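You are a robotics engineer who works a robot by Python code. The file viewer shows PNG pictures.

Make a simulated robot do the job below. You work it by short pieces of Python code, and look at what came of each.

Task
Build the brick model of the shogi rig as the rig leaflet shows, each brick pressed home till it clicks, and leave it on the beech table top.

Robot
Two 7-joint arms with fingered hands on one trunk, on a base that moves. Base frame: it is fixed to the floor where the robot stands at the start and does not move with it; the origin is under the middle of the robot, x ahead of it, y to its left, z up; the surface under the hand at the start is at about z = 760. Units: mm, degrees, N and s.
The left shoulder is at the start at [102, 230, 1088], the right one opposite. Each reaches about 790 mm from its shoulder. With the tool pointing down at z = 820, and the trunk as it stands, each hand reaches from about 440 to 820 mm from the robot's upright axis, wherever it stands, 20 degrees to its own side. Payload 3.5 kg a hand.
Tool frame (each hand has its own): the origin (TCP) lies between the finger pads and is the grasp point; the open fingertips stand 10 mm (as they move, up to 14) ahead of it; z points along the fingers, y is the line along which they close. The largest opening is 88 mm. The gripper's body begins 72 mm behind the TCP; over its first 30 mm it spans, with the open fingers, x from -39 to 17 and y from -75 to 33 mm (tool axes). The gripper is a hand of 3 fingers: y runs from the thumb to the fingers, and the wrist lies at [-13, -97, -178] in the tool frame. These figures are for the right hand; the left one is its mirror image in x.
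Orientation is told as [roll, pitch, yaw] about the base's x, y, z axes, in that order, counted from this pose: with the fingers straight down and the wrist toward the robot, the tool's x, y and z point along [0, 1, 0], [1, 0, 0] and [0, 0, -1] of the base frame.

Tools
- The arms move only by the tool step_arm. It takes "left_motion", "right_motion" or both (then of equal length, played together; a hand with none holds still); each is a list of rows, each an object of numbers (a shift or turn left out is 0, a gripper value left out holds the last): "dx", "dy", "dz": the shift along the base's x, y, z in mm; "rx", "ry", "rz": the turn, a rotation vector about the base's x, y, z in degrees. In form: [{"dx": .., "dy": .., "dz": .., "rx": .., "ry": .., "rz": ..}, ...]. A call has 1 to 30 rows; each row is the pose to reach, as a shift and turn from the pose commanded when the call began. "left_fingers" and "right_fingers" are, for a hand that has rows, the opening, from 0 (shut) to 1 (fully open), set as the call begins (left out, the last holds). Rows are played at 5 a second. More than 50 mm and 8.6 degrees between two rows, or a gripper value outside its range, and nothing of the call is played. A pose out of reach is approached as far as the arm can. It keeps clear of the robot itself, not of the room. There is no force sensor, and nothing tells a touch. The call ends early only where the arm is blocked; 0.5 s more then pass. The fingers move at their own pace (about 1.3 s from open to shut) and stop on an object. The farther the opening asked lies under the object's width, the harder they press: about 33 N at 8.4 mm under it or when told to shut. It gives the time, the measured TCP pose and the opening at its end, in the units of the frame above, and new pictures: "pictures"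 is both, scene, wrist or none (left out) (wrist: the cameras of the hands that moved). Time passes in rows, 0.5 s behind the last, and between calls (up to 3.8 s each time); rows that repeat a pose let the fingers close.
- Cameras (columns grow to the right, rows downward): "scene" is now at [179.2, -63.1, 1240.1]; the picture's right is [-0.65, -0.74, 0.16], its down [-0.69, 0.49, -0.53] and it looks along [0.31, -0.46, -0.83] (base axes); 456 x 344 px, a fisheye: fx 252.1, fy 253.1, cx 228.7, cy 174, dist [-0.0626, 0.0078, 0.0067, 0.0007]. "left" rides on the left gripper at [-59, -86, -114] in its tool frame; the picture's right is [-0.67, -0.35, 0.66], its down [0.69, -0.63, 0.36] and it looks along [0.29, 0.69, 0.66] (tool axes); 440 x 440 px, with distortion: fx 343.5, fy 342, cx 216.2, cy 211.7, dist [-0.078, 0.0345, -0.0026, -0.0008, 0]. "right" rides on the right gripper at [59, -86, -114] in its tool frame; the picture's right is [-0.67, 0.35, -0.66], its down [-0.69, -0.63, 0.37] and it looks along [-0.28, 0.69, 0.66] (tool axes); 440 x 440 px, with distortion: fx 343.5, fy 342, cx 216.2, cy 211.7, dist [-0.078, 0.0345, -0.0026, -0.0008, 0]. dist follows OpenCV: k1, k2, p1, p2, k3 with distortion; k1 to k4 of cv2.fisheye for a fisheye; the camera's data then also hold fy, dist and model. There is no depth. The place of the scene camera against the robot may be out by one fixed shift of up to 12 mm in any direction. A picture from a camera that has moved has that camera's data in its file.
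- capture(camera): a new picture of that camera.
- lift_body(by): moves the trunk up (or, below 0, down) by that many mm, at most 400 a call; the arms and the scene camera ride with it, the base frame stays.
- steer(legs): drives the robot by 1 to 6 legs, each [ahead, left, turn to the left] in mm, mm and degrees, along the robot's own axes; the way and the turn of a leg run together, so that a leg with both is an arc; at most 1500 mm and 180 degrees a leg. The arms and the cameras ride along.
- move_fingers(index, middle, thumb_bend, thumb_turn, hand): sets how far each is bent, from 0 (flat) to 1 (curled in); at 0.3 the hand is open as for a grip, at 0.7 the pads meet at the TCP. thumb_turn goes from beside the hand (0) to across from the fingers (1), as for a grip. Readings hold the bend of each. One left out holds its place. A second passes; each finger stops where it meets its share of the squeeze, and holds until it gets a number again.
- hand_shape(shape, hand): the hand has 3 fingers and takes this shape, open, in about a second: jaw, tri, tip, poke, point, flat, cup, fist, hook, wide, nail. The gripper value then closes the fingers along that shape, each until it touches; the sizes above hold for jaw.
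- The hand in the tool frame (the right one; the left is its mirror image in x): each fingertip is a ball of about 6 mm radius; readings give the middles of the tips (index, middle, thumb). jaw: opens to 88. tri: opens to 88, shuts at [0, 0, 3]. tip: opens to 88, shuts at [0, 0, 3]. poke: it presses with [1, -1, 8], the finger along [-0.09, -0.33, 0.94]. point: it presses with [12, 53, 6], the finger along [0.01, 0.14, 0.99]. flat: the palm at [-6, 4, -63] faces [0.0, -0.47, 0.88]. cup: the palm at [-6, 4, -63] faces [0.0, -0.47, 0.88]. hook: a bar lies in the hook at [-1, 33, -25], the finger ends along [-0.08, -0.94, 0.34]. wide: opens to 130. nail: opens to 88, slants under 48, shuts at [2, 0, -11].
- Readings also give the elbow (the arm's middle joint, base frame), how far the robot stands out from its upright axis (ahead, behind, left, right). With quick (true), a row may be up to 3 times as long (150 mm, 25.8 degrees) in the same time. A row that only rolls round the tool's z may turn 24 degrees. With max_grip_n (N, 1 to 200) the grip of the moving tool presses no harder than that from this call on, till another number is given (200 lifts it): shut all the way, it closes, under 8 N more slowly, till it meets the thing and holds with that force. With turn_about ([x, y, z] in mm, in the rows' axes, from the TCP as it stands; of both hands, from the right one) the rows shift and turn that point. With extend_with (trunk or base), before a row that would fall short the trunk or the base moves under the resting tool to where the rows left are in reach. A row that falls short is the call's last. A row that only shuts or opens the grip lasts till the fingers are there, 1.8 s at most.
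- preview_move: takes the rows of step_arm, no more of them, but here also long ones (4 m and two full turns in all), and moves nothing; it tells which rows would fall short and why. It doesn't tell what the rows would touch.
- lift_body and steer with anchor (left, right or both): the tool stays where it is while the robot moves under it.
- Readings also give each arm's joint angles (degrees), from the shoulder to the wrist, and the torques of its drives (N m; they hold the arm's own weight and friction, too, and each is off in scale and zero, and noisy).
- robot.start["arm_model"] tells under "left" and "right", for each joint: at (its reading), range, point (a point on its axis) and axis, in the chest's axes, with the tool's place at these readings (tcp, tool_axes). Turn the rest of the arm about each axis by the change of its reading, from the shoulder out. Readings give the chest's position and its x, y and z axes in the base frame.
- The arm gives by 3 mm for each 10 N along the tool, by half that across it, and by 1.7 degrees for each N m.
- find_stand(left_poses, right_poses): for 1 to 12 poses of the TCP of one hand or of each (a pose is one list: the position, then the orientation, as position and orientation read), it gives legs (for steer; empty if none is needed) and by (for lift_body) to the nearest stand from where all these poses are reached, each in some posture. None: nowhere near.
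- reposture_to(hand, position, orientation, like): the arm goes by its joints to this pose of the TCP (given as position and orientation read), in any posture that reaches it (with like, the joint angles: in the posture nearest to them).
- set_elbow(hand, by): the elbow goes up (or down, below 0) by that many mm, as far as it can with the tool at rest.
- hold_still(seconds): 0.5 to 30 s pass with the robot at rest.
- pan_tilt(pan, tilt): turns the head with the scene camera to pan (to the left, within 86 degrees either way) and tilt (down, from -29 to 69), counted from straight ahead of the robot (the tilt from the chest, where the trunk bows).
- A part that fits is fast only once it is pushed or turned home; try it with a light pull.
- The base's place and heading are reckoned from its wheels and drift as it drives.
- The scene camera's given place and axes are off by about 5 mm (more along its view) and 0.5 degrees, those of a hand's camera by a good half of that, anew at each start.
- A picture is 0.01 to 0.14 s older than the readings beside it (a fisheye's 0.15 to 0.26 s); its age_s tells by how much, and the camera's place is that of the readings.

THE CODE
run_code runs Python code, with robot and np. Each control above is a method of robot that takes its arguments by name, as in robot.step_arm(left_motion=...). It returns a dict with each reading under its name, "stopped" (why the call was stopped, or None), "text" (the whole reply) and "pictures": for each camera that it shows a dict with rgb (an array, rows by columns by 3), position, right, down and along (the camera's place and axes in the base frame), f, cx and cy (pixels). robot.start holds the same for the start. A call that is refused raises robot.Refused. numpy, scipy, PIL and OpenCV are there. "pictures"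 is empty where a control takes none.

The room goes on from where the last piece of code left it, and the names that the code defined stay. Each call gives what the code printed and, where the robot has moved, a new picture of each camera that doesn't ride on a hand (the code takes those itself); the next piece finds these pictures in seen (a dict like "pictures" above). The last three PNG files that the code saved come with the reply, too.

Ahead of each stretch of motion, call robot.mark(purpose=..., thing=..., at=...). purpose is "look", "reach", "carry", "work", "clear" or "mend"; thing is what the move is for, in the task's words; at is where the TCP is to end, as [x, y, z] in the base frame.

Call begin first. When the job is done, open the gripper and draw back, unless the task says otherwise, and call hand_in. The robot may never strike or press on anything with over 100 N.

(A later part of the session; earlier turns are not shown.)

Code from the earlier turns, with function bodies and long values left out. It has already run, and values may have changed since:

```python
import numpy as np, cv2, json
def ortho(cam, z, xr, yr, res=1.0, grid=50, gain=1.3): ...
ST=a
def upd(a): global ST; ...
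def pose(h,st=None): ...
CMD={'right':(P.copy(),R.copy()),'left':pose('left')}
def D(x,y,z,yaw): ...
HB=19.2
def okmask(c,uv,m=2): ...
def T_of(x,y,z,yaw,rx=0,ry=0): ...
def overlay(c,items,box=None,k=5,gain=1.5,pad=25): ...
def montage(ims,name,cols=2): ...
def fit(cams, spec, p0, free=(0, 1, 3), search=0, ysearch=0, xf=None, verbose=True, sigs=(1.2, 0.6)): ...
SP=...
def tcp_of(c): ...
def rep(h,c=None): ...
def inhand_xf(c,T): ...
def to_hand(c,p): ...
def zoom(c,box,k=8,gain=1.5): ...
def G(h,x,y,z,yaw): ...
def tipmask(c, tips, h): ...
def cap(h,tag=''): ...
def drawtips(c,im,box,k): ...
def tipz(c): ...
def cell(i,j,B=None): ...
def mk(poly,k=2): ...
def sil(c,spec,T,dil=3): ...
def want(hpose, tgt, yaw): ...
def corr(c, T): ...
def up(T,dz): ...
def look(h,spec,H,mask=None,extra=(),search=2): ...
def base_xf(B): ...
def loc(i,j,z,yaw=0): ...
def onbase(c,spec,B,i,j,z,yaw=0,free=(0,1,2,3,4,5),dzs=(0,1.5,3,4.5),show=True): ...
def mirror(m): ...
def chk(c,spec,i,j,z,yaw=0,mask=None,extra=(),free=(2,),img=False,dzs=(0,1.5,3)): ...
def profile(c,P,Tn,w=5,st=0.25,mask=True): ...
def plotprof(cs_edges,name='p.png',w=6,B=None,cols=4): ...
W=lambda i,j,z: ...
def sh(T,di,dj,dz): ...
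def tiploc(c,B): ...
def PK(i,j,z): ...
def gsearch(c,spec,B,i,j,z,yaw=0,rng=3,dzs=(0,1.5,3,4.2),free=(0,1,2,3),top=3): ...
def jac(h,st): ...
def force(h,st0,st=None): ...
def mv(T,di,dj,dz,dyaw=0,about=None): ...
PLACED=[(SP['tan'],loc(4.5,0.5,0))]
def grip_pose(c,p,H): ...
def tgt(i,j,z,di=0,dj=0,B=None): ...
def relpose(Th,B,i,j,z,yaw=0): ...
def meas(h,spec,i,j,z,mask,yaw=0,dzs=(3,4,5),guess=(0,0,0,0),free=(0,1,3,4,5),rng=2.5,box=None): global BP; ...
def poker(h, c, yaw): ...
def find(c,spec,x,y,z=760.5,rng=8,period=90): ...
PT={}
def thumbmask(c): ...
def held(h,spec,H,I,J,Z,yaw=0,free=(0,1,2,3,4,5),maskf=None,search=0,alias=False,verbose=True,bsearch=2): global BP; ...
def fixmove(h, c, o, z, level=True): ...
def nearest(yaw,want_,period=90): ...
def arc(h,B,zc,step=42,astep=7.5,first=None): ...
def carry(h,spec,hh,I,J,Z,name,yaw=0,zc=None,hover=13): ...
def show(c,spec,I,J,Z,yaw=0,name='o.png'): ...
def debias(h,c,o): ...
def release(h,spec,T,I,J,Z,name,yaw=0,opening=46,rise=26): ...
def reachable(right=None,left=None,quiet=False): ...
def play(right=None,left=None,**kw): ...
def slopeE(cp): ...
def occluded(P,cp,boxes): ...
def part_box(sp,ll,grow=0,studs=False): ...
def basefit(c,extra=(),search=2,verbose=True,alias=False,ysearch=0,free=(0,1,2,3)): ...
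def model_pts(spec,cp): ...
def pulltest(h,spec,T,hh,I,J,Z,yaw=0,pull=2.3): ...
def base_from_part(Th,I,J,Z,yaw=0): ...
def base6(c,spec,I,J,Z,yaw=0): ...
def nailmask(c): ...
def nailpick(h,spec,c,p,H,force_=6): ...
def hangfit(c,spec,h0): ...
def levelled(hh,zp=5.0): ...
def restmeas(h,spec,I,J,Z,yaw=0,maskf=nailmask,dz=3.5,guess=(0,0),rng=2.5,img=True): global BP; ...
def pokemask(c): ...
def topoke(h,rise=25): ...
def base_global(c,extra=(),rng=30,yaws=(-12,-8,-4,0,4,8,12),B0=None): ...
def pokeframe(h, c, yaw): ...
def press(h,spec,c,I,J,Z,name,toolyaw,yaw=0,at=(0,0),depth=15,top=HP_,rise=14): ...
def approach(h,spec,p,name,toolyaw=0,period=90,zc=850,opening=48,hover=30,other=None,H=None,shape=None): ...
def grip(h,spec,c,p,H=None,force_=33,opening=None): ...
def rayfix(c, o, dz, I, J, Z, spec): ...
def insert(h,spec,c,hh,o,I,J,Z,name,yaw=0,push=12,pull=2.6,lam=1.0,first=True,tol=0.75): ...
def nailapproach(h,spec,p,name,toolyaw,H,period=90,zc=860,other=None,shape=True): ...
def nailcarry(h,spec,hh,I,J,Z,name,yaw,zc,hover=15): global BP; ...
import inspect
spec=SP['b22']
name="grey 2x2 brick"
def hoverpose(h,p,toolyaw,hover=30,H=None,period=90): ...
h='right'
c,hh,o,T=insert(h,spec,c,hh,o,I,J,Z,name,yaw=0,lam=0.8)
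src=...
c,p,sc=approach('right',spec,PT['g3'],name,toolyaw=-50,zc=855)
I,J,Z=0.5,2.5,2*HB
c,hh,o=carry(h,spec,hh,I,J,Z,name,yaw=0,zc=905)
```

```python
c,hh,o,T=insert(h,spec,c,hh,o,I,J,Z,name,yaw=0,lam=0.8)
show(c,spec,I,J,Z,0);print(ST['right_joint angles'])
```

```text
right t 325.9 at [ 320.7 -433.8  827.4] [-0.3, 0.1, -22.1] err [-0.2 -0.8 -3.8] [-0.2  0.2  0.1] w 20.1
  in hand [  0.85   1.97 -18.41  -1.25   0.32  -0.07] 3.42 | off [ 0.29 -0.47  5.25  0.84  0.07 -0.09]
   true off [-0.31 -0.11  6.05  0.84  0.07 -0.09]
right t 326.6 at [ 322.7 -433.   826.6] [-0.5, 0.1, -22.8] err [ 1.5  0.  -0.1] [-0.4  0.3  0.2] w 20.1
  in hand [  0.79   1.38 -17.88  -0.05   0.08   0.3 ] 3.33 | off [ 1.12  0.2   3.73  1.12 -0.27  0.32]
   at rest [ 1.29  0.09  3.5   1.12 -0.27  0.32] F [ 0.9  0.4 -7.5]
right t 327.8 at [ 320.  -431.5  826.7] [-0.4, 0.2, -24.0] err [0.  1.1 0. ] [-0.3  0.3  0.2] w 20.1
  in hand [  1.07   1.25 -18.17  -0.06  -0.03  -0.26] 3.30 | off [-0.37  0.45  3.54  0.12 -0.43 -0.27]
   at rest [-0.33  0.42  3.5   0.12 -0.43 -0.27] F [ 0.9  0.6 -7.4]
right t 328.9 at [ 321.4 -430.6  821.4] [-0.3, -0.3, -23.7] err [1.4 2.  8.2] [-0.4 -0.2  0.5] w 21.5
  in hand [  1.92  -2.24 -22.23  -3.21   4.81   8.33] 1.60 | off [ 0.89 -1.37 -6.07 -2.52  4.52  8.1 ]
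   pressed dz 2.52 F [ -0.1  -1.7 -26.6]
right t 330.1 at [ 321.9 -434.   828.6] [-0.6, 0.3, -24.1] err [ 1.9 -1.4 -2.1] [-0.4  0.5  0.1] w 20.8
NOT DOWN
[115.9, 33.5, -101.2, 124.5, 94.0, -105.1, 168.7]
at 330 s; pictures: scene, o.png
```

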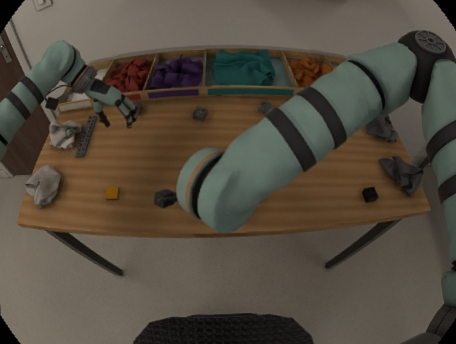

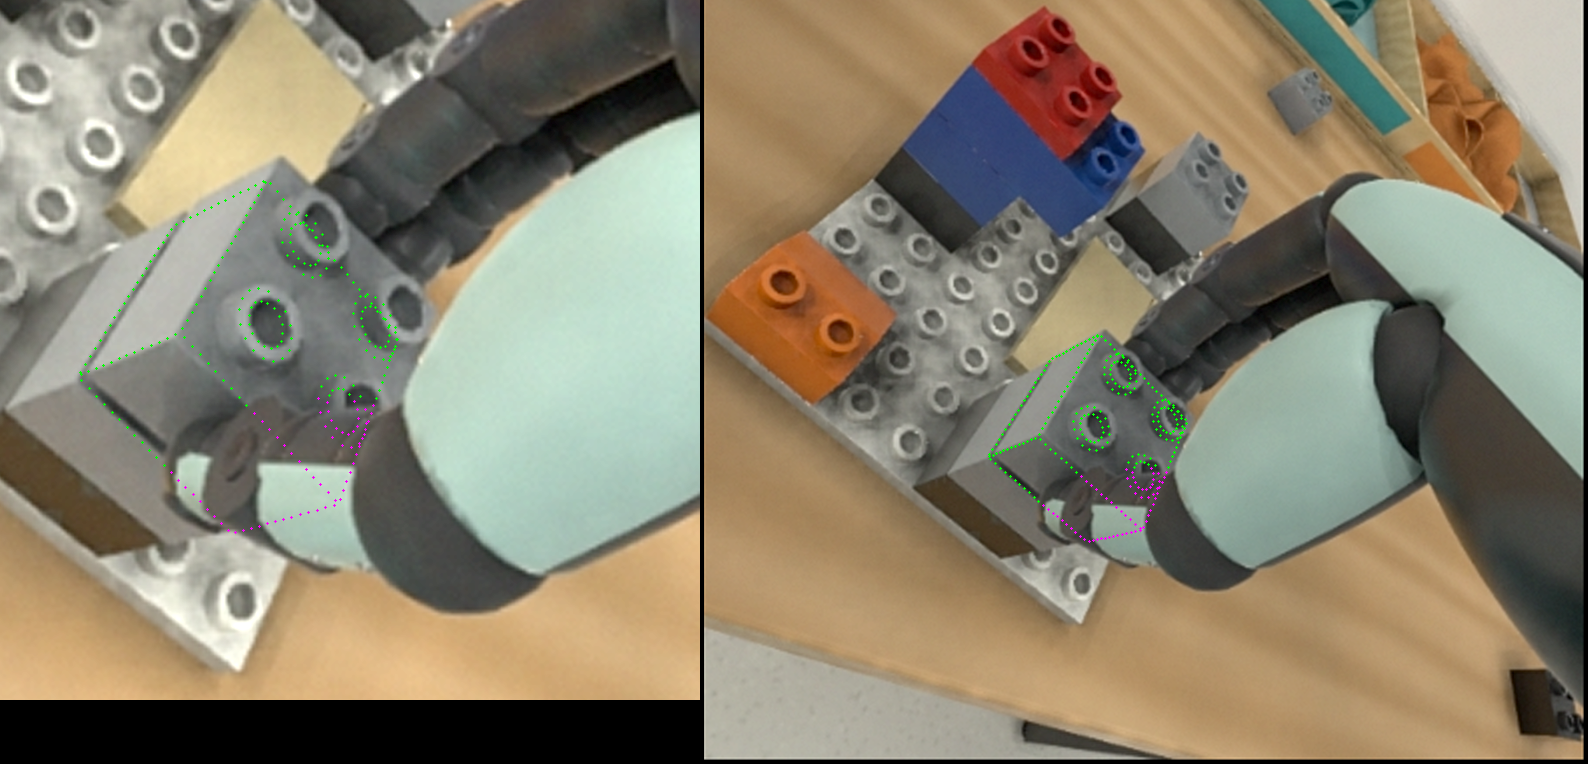

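```python
cP=c
best=None
for hz in (-17,-15,-13,-11):
    h1=fit([cP],spec,[0.5,0.5,hz,0,0,0],free=(0,1,2,3,4,5),xf=inhand_xf,search=2,verbose=False,sigs=(0.9,0.6))
    if best is None or fit.score>best[0]:best=(fit.score,h1)
print(best,relpose(inhand_xf(cP,T_of(*best[1])),cP['B'],I,J,Z,0).round(2))
c,hh,o=held(h,spec,np.array([0.5,1,-16,0,0,0.]),I,J,Z,0,search=2)
montage([zoom(cP,(120,200,260,350),k=6,gain=2),overlay(c,[(spec,c['Th']),(spec,base_xf(c['B'])(c,T_of(*loc(I,J,HB,0))))],box=(120,200,260,350),k=6,gain=2)],'o.png')
```

```text
(np.float64(3.3873294113302523), array([  0.87480251,  -0.51761748, -12.75391585,  -0.13121779,
        -0.39752485,  -0.58627642])) [-0.21  0.38  3.4   0.27 -0.6  -0.86]
alias [((0, 0), 0.85), ((1, 0), 0.55), ((1, -1), 0.51)]
base [ 383.22 -441.02  761.67  -24.62    0.      0.  ] 0.85
  in hand [  0.7    0.08 -13.92  -2.16   0.05   0.04] 3.60 | off [ 4.9  -2.66  8.4  -1.53 -0.39  0.15]
at 330 s; pictures: o.png
```

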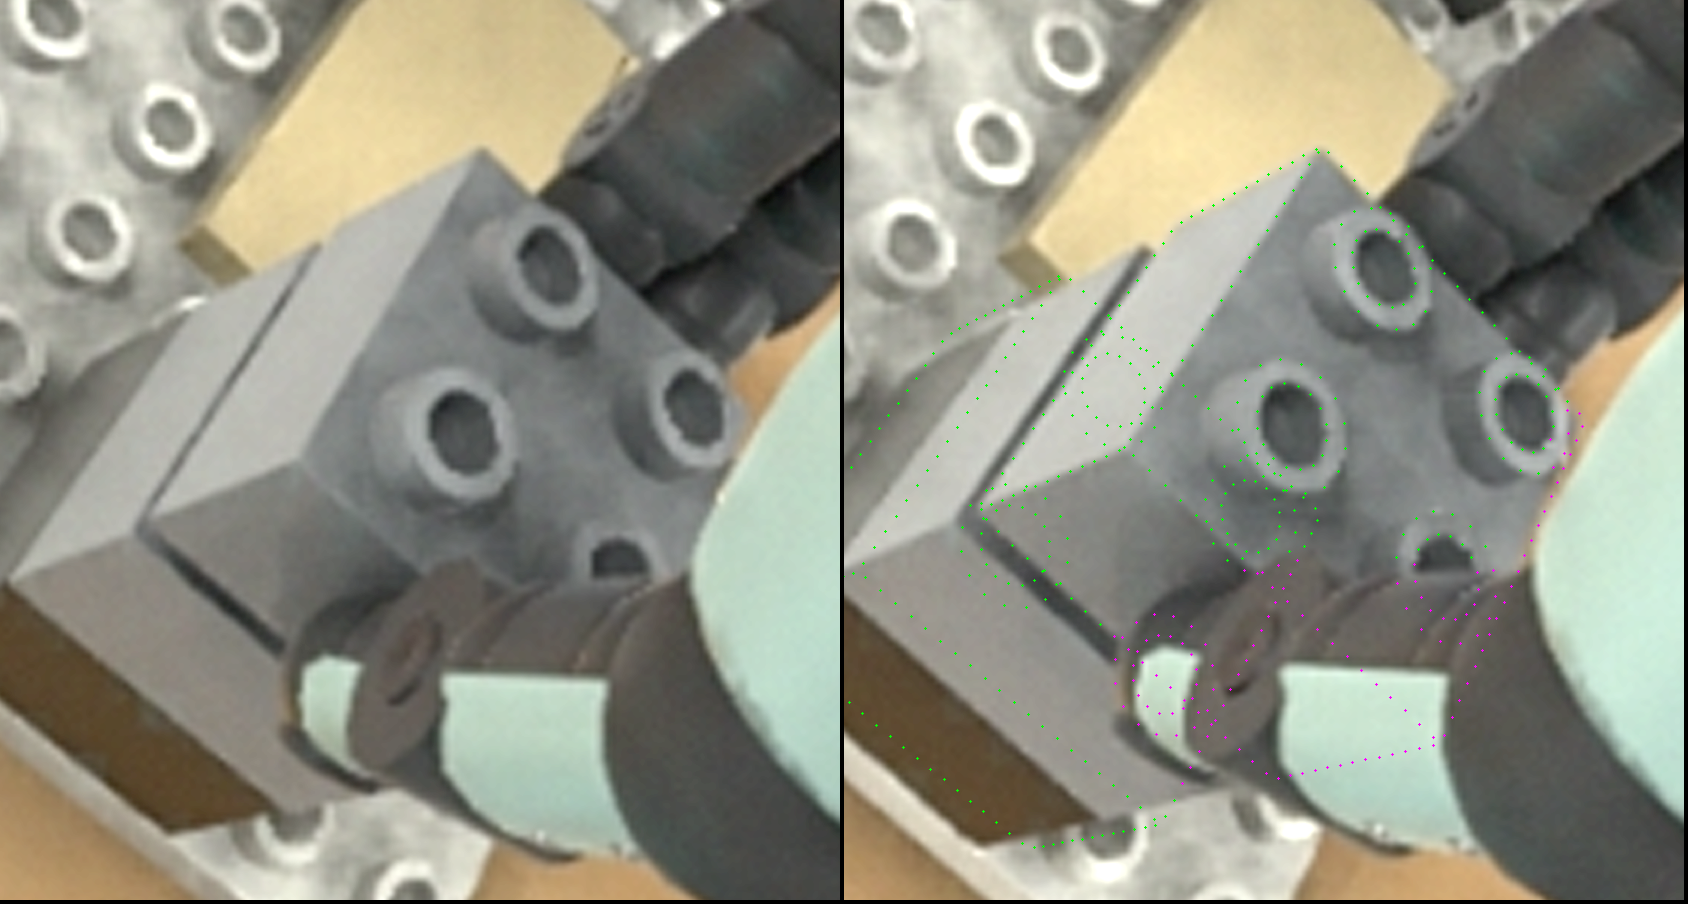

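```python
BP=cP['B'].copy();print(BP)
c['mask']=thumbmask(c)|tipmask(c,c['tips'],h)
B,cb=basefit(c,[(spec,c['Th'])],search=7,ysearch=4);BP=B.copy();c['B']=B
o=relpose(c['Th'],B,I,J,Z,0);print(o.round(2))
for cc,Th in ((cP,inhand_xf(cP,T_of(*best[1]))),(c,c['Th'])):
    cm=dict(cc);cm['mask']=thumbmask(cc)|sil(cc,spec,Th,1)
    print(onbase(cm,spec,cc['B'],I,J,HB,0,free=(0,1,3),dzs=(0,)).round(2))
montage([overlay(cb,[(SP['model'],T_of(*B))],box=(0,0,440,440),k=3,gain=1.8)],'o.png',cols=1)
```

```text
[ 386.78327783 -442.25385156  759.57042161  -24.20431086    0.
    0.        ]
alias [((0, 0), 2.29), ((-1, 0), 1.44), ((1, 0), 1.18)]
base [ 384.95 -446.65  765.52  -26.31    0.      0.  ] 2.29
[ 1.43 -0.12  4.56  0.16 -0.4   0.14]
2x2 off nominal [di,dj,dz,yaw,rx,ry] [-0.04  0.12  0.    0.42  0.    0.  ] score 3.26
[-64.04 -15.88  25.6    0.42   0.     0.  ]
2x2 off nominal [di,dj,dz,yaw,rx,ry] [ 1.33 -0.33  0.    0.24  0.    0.  ] score 3.52
[-62.67 -16.33  25.6    0.24   0.     0.  ]
at 330 s; pictures: o.png
```

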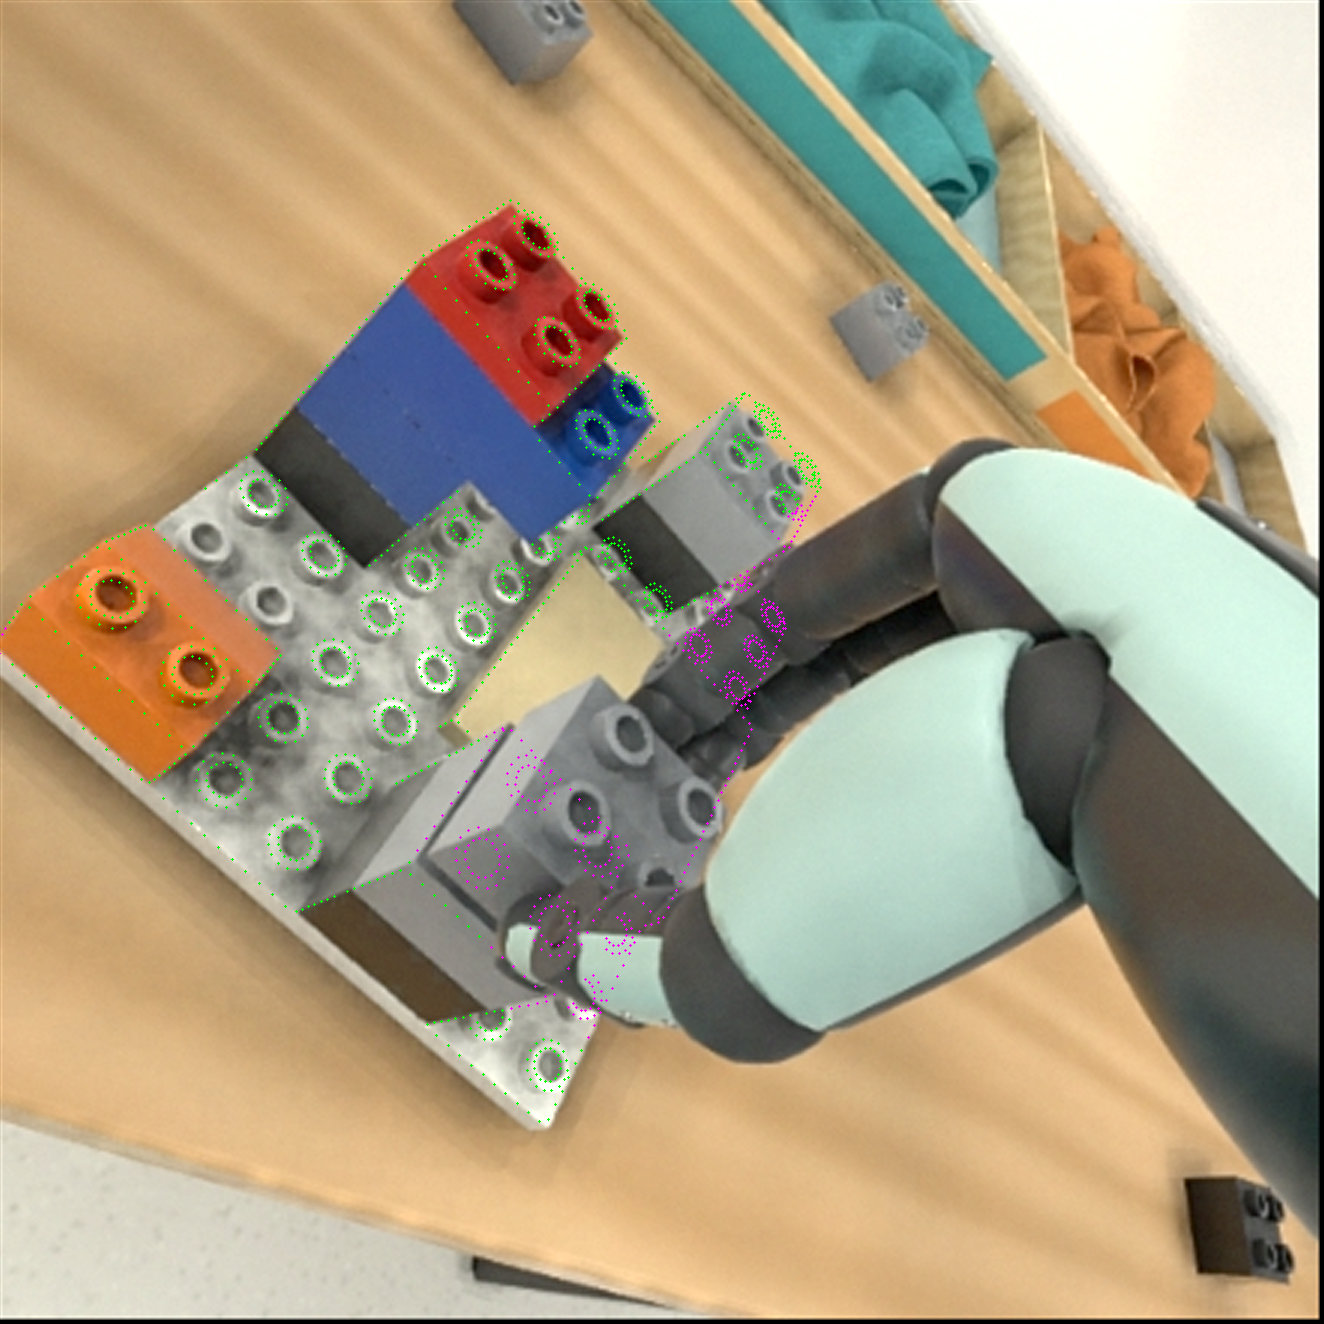

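```python
bst=None
for ry in (0,3,6):
    Bq=fit([cb],SP['model'],np.r_[B[:4],0,ry],free=(0,1,2,3,4,5),search=3,verbose=False,sigs=(1.8,1.1,0.6))
    print(Bq.round(2),round(fit.score,2))
    if bst is None or fit.score>bst[0]:bst=(fit.score,Bq)
B6=bst[1];print(relpose(c['Th'],B6,I,J,Z,0).round(2))
t,R=T_of(*B6);print([(t+R@np.array([a,b,0])).round(1) for a in(-80,80) for b in(-64,64)])
print(CMD[h][0],pose(h)[0])
```

```text
[ 384.22 -446.1   763.95  -26.25    1.2     2.07] 3.35
[ 384.2  -446.09  763.96  -26.25    1.2     2.08] 3.35
[ 384.21 -446.09  763.96  -26.25    1.2     2.07] 3.35
[ 0.26 -0.09  3.54  0.1  -0.56 -2.25]
[array([ 284.2, -468.1,  767.1]), array([ 340.8, -353.3,  767.5]), array([ 427.6, -538.8,  760.5]), array([ 484.2, -424. ,  760.8])]
[ 319.95438545 -432.55352277  830.68116508] [ 321.9 -434.   828.6]
at 330 s; pictures: none, as the robot has not moved
```

```python
T=CMD[h]
robot.mark(purpose="mend",thing=name,at=list(up(T,-7.5)[0]))
play(right=[up(T,-3),up(T,-6),up(T,-8)])
c,hh,o=held(h,spec,hh,I,J,Z,0,search=1.5,bsearch=5)
```

```text
right t 331.0 at [ 320.7 -431.9  821.8] [-0.6, 0.2, -24.1] err [ 0.7  0.7 -0.9] [-0.5  0.4  0.1] w 20.8
base [ 386.43 -446.77  760.96  -26.46    0.      0.  ] 3.31
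  in hand [  0.54   0.34 -13.47  -2.64   0.69  -0.06] 3.43 | off [ 0.07 -0.04  3.34 -0.07  0.17  0.07]
at 331 s; pictures: scene
```

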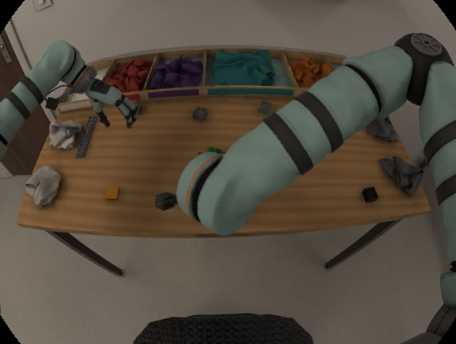

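```python
T=CMD[h]
play(right=[up(T,1),up(T,2),up(T,6),up(T,22),up(T,40)],rf=46/88)
upd(robot.hand_shape(shape='poke',hand=h))
c,o=restmeas(h,spec,I,J,Z,0,maskf=pokemask)
```

```text
right t 332.4 at [ 319.3 -430.5  860.8] [-0.5, 0.2, -23.8] err [-0.7  2.1 -1.9] [-0.4  0.4  0.4] w 45.9
  base [ 384.9 -446.5  760.1  -26.4] rest [ 0.02 -0.17  0.04] 3.24 | free [ 0.44 -0.48  2.39  0.07  0.26  0.57] 3.29
at 334 s; pictures: scene, o.png
```

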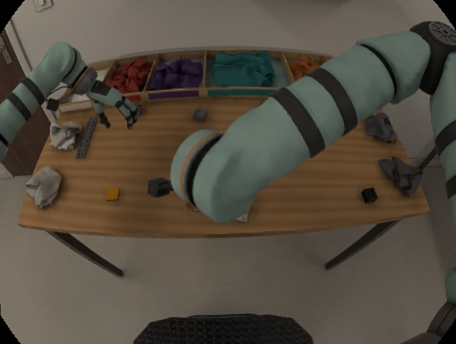

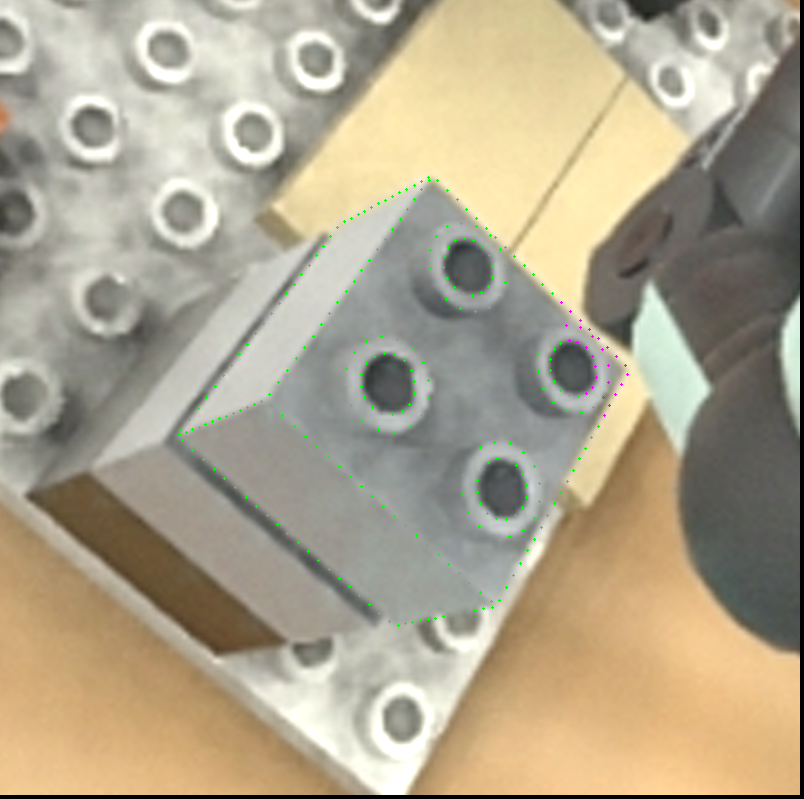

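```python
c,dz=press(h,spec,c,I,J,Z,name,3,yaw=0,depth=19,top=HB)
print(dz)
```

```text
right t 334.8 at [ 321.6 -433.1  843.5] [-0.5, -0.3, -23.5] err [ 2.4  1.5 -3.4] [-0.6 -0.1 -0.1] w 0.2
  base [ 385.7 -447.4  758.5  -26.4] rest [ 0.07 -0.11  0.3 ] 2.96 | free [ 0.47 -0.4   2.31  0.06  0.28  0.76] 3.01
  tip [-63.7 -16.4  75.4]
right t 336.5 at [ 323.8 -435.1  829.9] [0.4, -0.4, -23.4] err [ 2.2  0.8 13.9] [ 0.2 -0.5  0. ] w 0.2
  F [ -2.7   6.  -40.5] tip [-66.3 -15.3  63. ]
right t 337.8 at [ 320.  -433.6  847. ] [-0.3, -0.1, -23.4] err [ 1.6  0.9 -2. ] [-0.3  0.   0. ] w 0.2
alias [((0, 0), 1.19), ((1, 0), 0.8), ((0, -1), 0.66)]
base [ 385.47 -447.45  760.5   -24.13    0.      0.  ] 1.19
2x2 off nominal [di,dj,dz,yaw,rx,ry] [ 0.    0.   -0.56  0.    0.    0.  ] score 0.93
2x2 off nominal [di,dj,dz,yaw,rx,ry] [ 0.    0.    0.43  0.   -1.5  -1.25] score 0.98
-0.5625
at 338 s; pictures: scene, o.png
```

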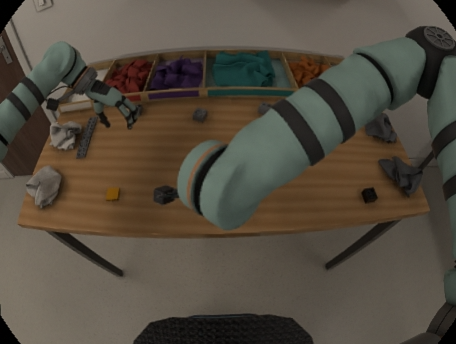

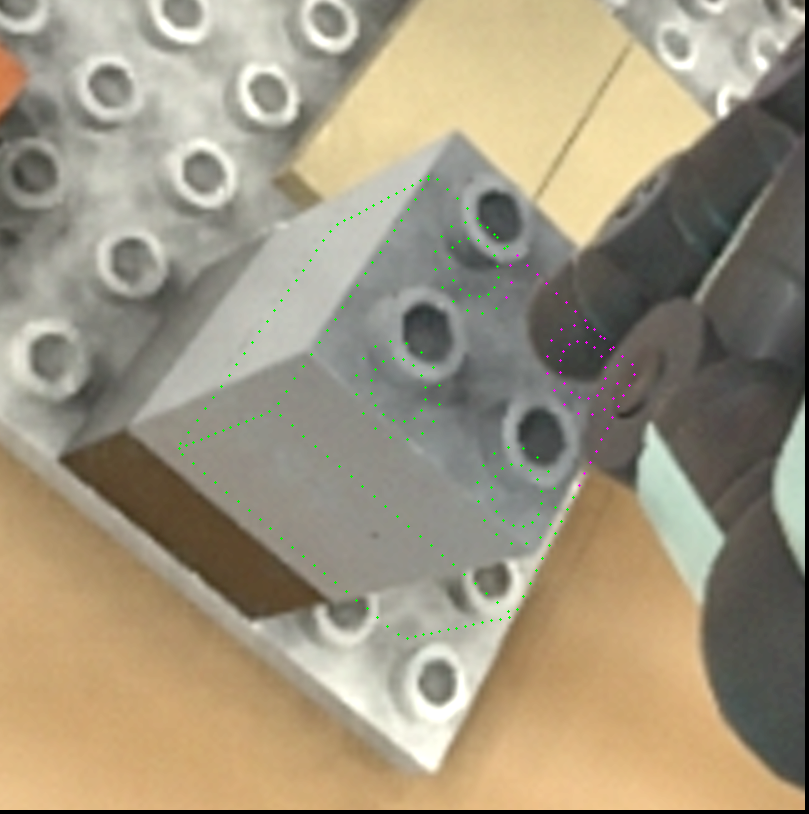

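```python
def refit(c,extra=(),search=9,ysearch=4):
    global BP
    BP[2]=760;B,cb=basefit(c,extra,search=search,ysearch=ysearch);BP=B.copy();c['B']=B;return B
PLACED.append((spec,loc(I,J,Z,0)))
B=refit(c)
onbase(c,spec,B,I,J,Z,0,free=(2,),dzs=(0,1.5,3))
montage([overlay(c,[(SP['model'],T_of(*B))],box=(0,0,440,440),k=2.5,gain=1.8)],'o.png',cols=1)
```

```text
base [ 391.81 -450.11  760.68  -24.52    0.      0.  ] 3.24
2x2 off nominal [di,dj,dz,yaw,rx,ry] [ 0.    0.   -0.38  0.    0.    0.  ] score 2.33
at 338 s; pictures: o.png
```

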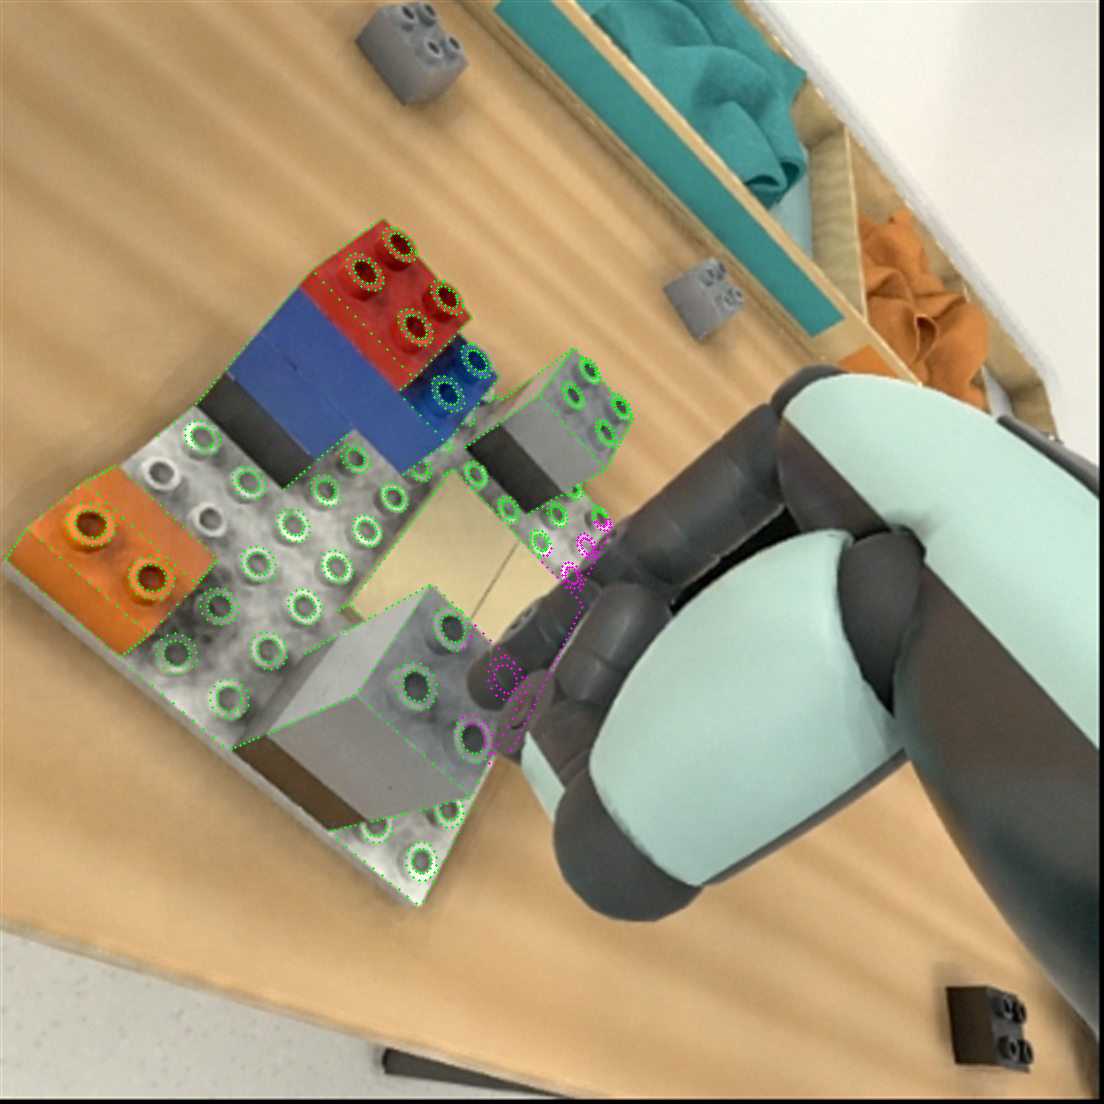

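```python
BP[2]=760
c,p,sc=approach('right',spec,PT['g4'],name,toolyaw=-31,zc=920,shape='jaw')
montage([overlay(c,[(spec,T_of(*p))],k=4,gain=2,pad=60)],'o.png')
```

```text
right hand would fall short: row 10, 11 (row 10: the arm is stretched; short by 4.0 mm and 0.0 degrees; the last pose is in reach with the trunk moved by -50.0 mm; with extend_with the robot looks for a place from which the rows are in reach)
right fingertips at the last pose, as now bent (base frame): [[612.0, -416.0, 807.0], [603.0, -422.0, 849.0], [610.0, -411.0, 844.0]]
Traceback (most recent call last):
  File "code127", line 3, in <module>
    c,p,sc=approach('right',spec,PT['g4'],name,toolyaw=-31,zc=920,shape='jaw')
           ~~~~~~~~^^^^^^^^^^^^^^^^^^^^^^^^^^^^^^^^^^^^^^^^^^^^^^^^^^^^^^^^^^^
  File "code93", line 10, in approach
    play(**kw)
    ~~~~^^^^^^
  File "code75", line 12, in play
    if far and 'extend_with' not in kw and not reachable(right,left): raise RuntimeError('out of reach, nothing moved')
                                                                      ^^^^^^^^^^^^^^^^^^^^^^^^^^^^^^^^^^^^^^^^^^^^^^^^^
RuntimeError: out of reach, nothing moved
at 338 s; pictures: scene
```

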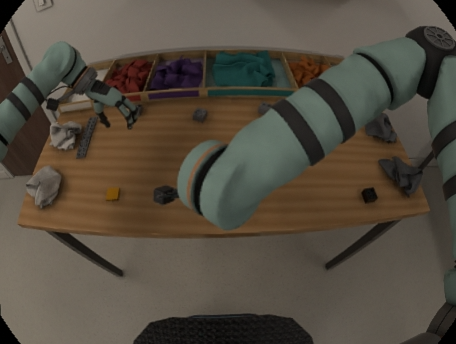

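```python
Tq,_=hoverpose('right',PT['g2'],-39,hover=0);print(reachable(right=[D(450,-520,890,-30),up(Tq,35),Tq]))
c,p,sc=approach('right',spec,PT['g2'],name,toolyaw=-39,zc=905,shape='jaw')
montage([overlay(c,[(spec,T_of(*p))],k=3,gain=2,pad=110)],'o.png')
```

```text
True
right t 341.2 at [ 604.5 -602.2  808.6] [-0.4, -0.1, -38.3] err [ 2.9 -0.5 -3.4] [-0.4  0.2  0.3] w 0.2
2x2 [ 601.9  -603.71  759.5   -38.95    0.      0.  ] score 2.65 n 267
  rel [  0.05  -3.34 -49.74  -0.77   0.39   0.21]
at 342 s; pictures: scene, o.png
```

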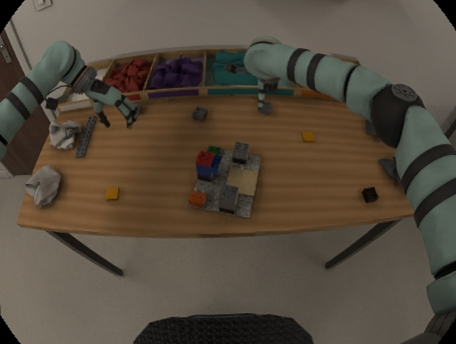

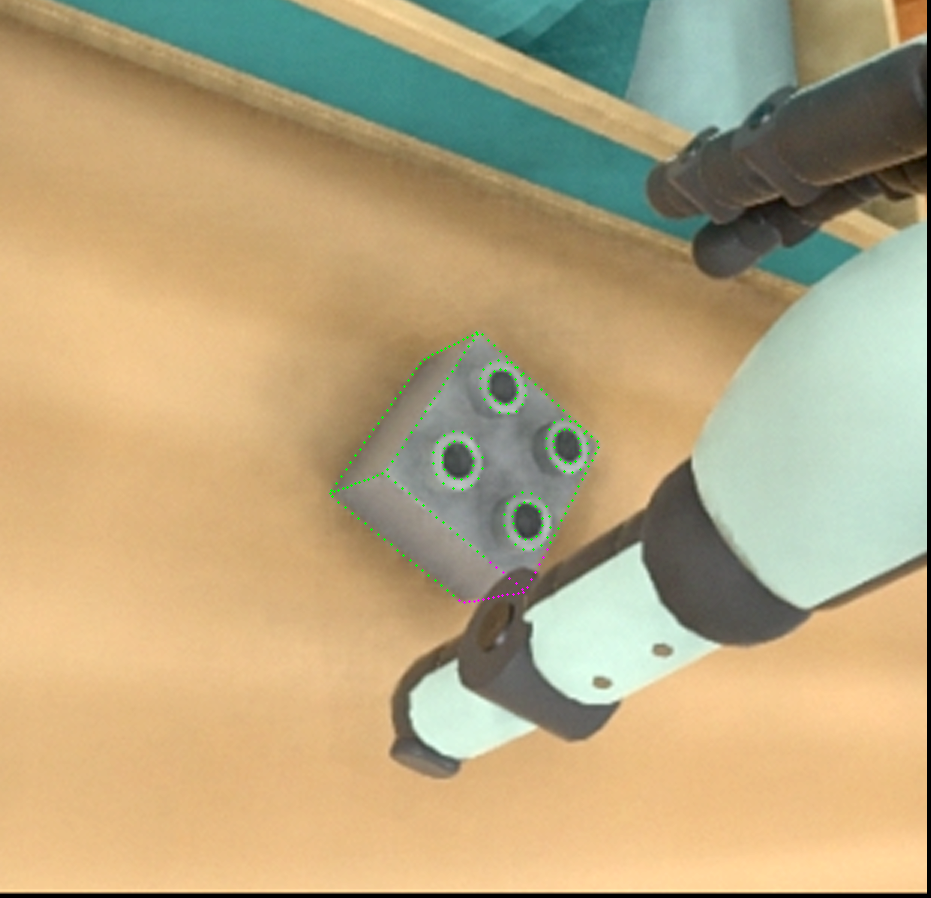

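```python
montage([ortho(c,760,(560,720),(-680,-520),res=0.2,grid=20),ortho(c,800,(560,720),(-680,-520),res=0.2,grid=20)],'o.png')
P,R=tcp_of(c);print(P+c['tips']@R.T)
```

```text
[[ 642.19797621 -624.90080673  806.55273029]
 [ 632.2054707  -634.86760846  804.94254502]
 [ 566.45389506 -570.92567833  807.54252044]]
at 342 s; pictures: o.png
```

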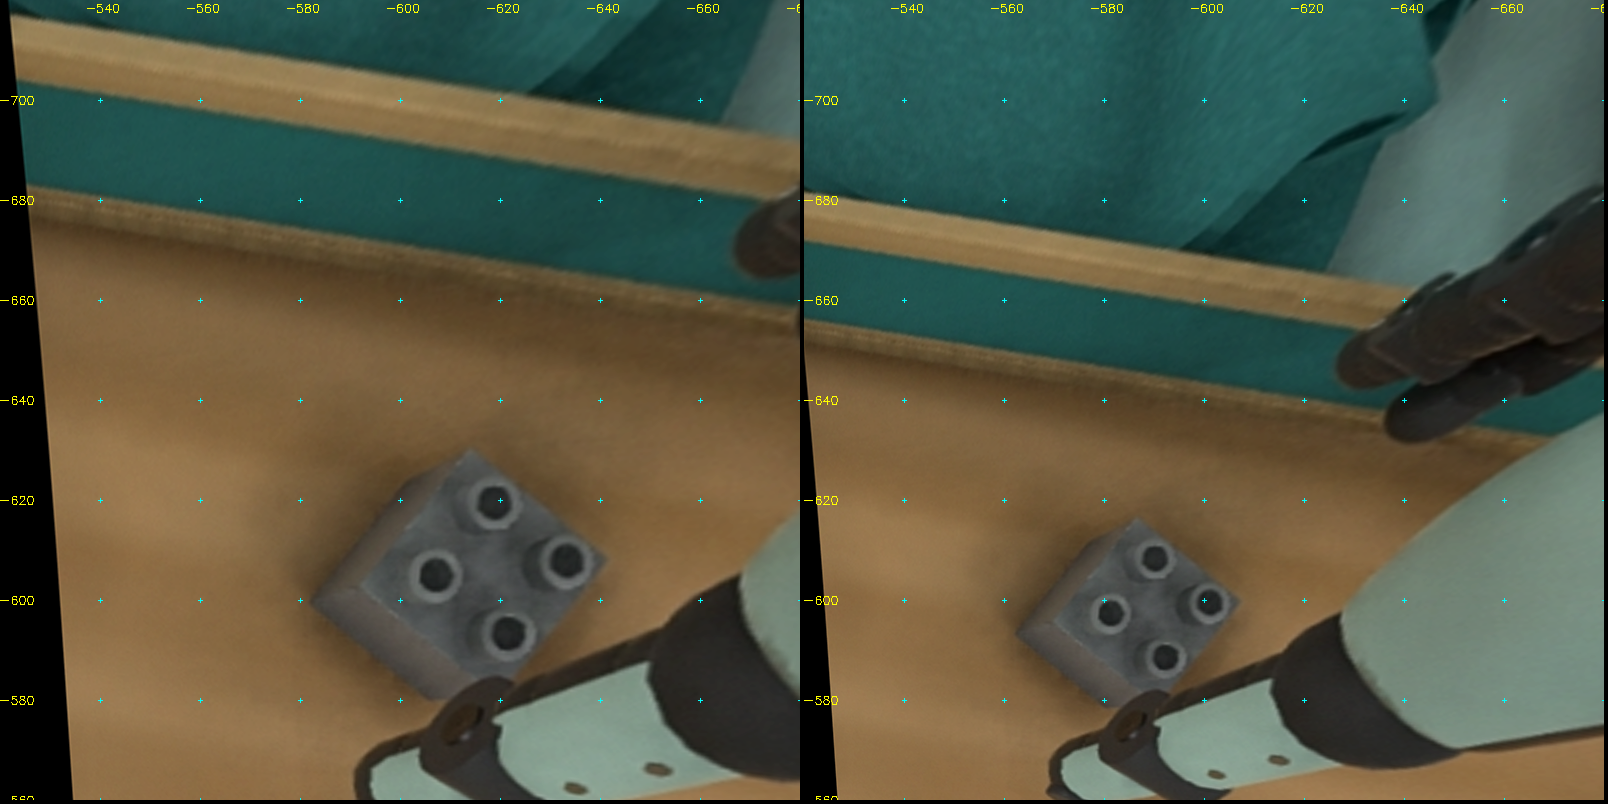

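```python
I,J,Z=8.5,2.5,2*HB
c,hh=grip(h,spec,c,p,opening=48);hh[3]=-0.8
c,hh,o=carry(h,spec,hh,I,J,Z,name,yaw=0,zc=875)
show(c,spec,I,J,Z,0)
```

```text
right t 343.5 at [ 598.9 -603.6  778.5] [0.2, 0.3, -39.0] err [ 0.7  0.3 -1.7] [-0.1  0.2  0.4] w 44.2
right t 345.0 at [ 599.  -603.6  778.7] [0.2, 0.3, -39.0] err [ 0.8  0.3 -1.5] [-0.1  0.2  0.4] w 23.0
2x2 [  0.57   2.21 -17.26  -0.49   0.     0.  ] score 2.61 n 226
right t 347.1 at [ 441.7 -491.8  831.8] [-0.2, 0.2, -23.7] err [ 0.7  2.2 -3.3] [-0.1  0.3  0. ] w 21.4
base [ 390.33 -450.43  759.17  -24.6     0.      0.  ] 3.71
  in hand [  0.94   1.85 -18.1    0.26  -1.02  -0.11] 3.08 | off [-0.03  1.21  9.95  1.18 -1.26  0.01]
at 347 s; pictures: scene, o.png
```

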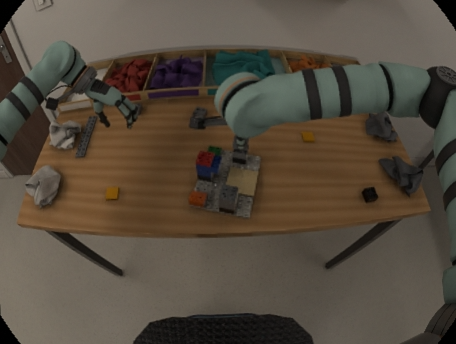

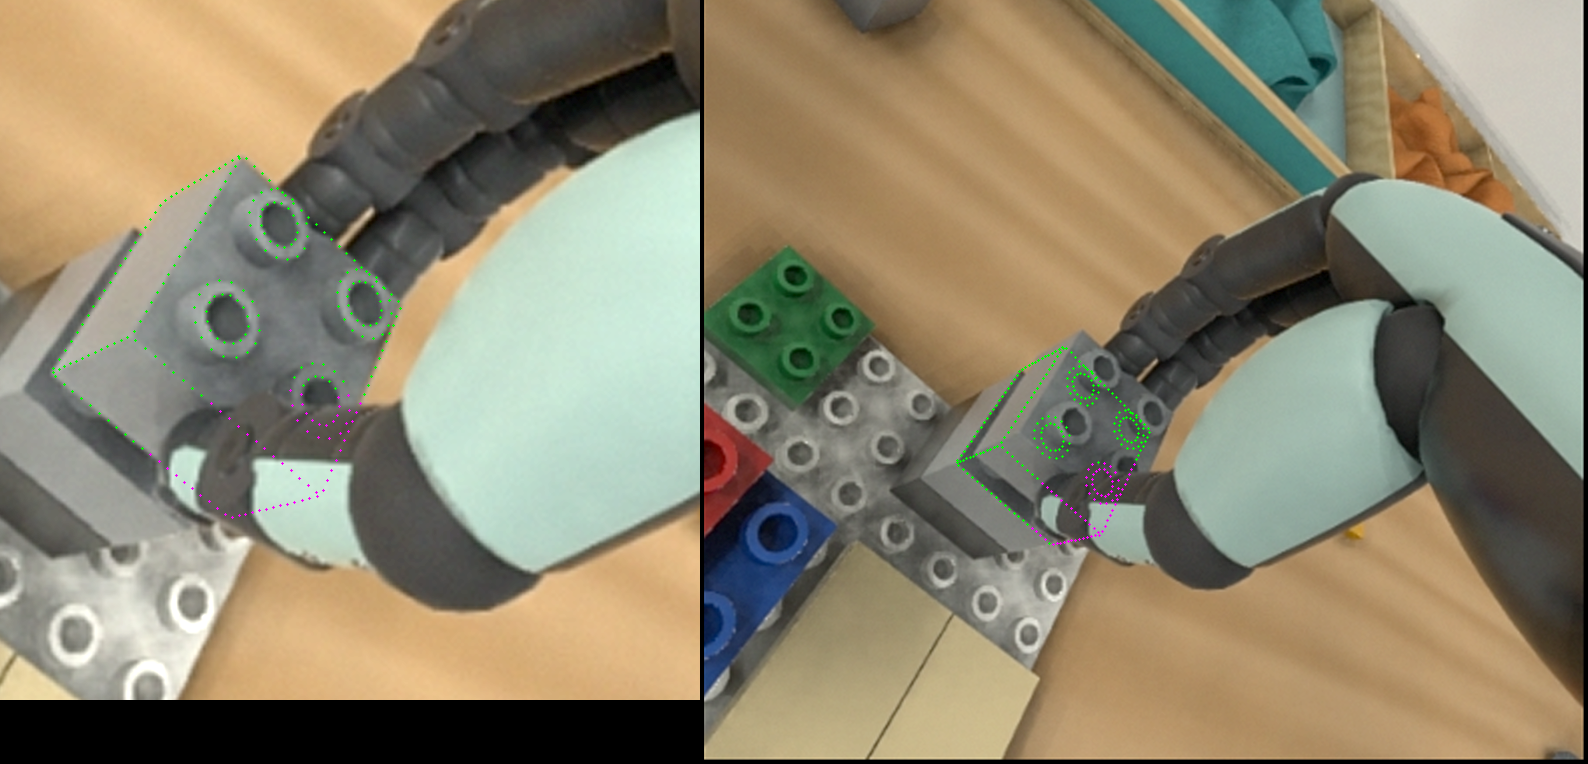

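```python
def slipfit(h,spec,hh):
    c=cap(h);c['mask']=thumbmask(c);best=None
    for dz in (0,2,4,6):
        q=fit([c],spec,np.r_[hh[0],hh[1]-dz*0.25,hh[2]+dz,hh[3],0,0],free=(0,1,2,3,4,5),xf=inhand_xf,search=1.5,verbose=False,sigs=(0.9,0.6))
        if best is None or fit.score>best[0]:best=(fit.score,q)
    return best[1]
src=src.replace("    c,hh,o=held(h,spec,hh,I,J,Z,yaw,search=1.5,verbose=False);dz=","    hh=slipfit(h,spec,hh);c,hh,o=held(h,spec,hh,I,J,Z,yaw,verbose=False);dz=")
src=src.replace("P([up(T,-3),up(T,3),up(T,5.5)]);print('NOT DOWN')","print('NOT DOWN');insert.T=T")
exec(src)
c,hh,o,T=insert(h,spec,c,hh,o,I,J,Z,name,yaw=0,lam=0.8,push=13)
show(c,spec,I,J,Z,0)
```

```text
right t 348.1 at [ 442.  -494.1  826.6] [-0.3, 0.3, -24.7] err [ 1.1  1.6 -3.2] [-0.1  0.4  0.2] w 21.4
  in hand [  1.     1.8  -18.17   0.29  -1.07  -0.06] 3.10 | off [ 0.33 -1.25  4.71  0.22 -1.32  0.02]
   true off [-0.25 -0.86  5.51  0.22 -1.32  0.02]
right t 349.1 at [ 440.6 -493.1  825.7] [-0.3, 0.2, -25.1] err [-0.8  1.9 -0.1] [-0.2  0.3  0. ] w 21.4
  in hand [  1.17   2.22 -17.91   0.25   0.05  -0.25] 3.10 | off [ 0.46 -0.28  2.79 -0.09 -0.1  -0.17]
   at rest [-0.05  0.07  3.5  -0.09 -0.1  -0.17] F [-2.9 -0.1 -2. ]
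right t 350.1 at [ 442.2 -494.9  820.9] [-0.1, -0.3, -25.0] err [0.8 0.1 9.6] [-0.2 -0.2  0.1] w 22.0
  in hand [  1.61   1.46 -16.54   0.41   0.1    0.02] 2.79 | off [ 1.25 -0.56 -1.17  0.14  0.05 -0.45]
   pressed dz 0.08 F [ -0.3   1.1 -24.5]
right t 351.2 at [ 441.5 -493.4  825.5] [-0.3, 0.0, -25.0] err [ 0.1  1.6 -1.4] [-0.3  0.1  0.1] w 21.5
   base6 [ 389.57 -452.58  762.96  -24.54   -1.84    0.82] 3.77
   pulled dz 0.09 tool rose 4.6
at 351 s; pictures: scene, o.png
```

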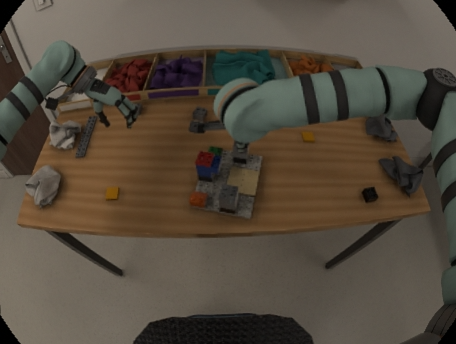

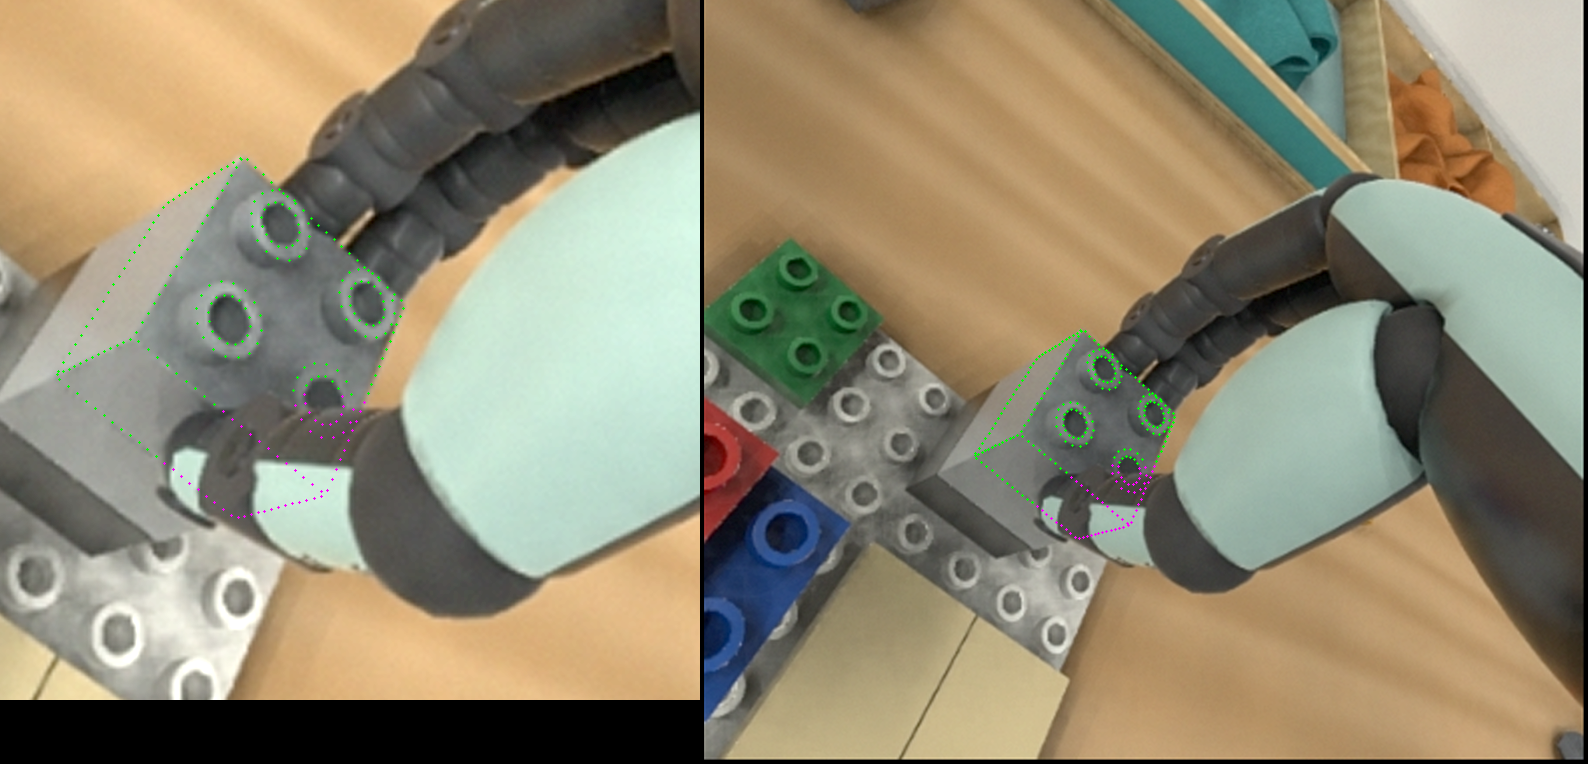

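```python
release(h,spec,up(T,0.0),I,J,Z,name,yaw=0,opening=46,rise=30)
c=cap(h);B=refit(c,search=4,ysearch=0);BP[2]=760
pathR=arc('right',D(470,-690,860,-20),885)
h='left'
c,p,sc=approach('left',spec,PT['g4'],name,toolyaw=-31,zc=870,other={'right':pathR})
montage([overlay(c,[(spec,T_of(*p))],k=3,gain=2,pad=110)],'o.png')
```

```text
right t 351.8 at [ 441.7 -492.9  822.1] [-0.3, -0.1, -25.0] err [ 0.3  2.1 -1.2] [-0.3  0.   0.1] w 21.5
right t 354.0 at [ 439.6 -493.7  852.5] [-0.3, 0.1, -25.0] err [-1.8  1.3 -1.8] [-0.2  0.2  0.1] w 45.8
base [ 390.13 -448.83  759.94  -24.44    0.      0.  ] 3.56
right t 357.7 at [ 469.8 -687.7  858.5] [-0.2, 0.1, -19.9] err [-0.2  2.3 -1.5] [-0.2  0.2  0.1] w 45.8
left t 357.7 at [ 610.5 -418.1  807.8] [-0.2, 0.0, -31.4] err [-1.5  0.4  1.5] [-0.2  0.1  0.1] w 46.8
2x2 [ 610.12 -418.62  759.35  -31.73    0.      0.  ] score 2.78 n 254
  rel [-7.200e-01  1.270e+00 -4.566e+01 -4.300e-01  1.400e-01  3.000e-02]
at 358 s; pictures: scene, o.png
```

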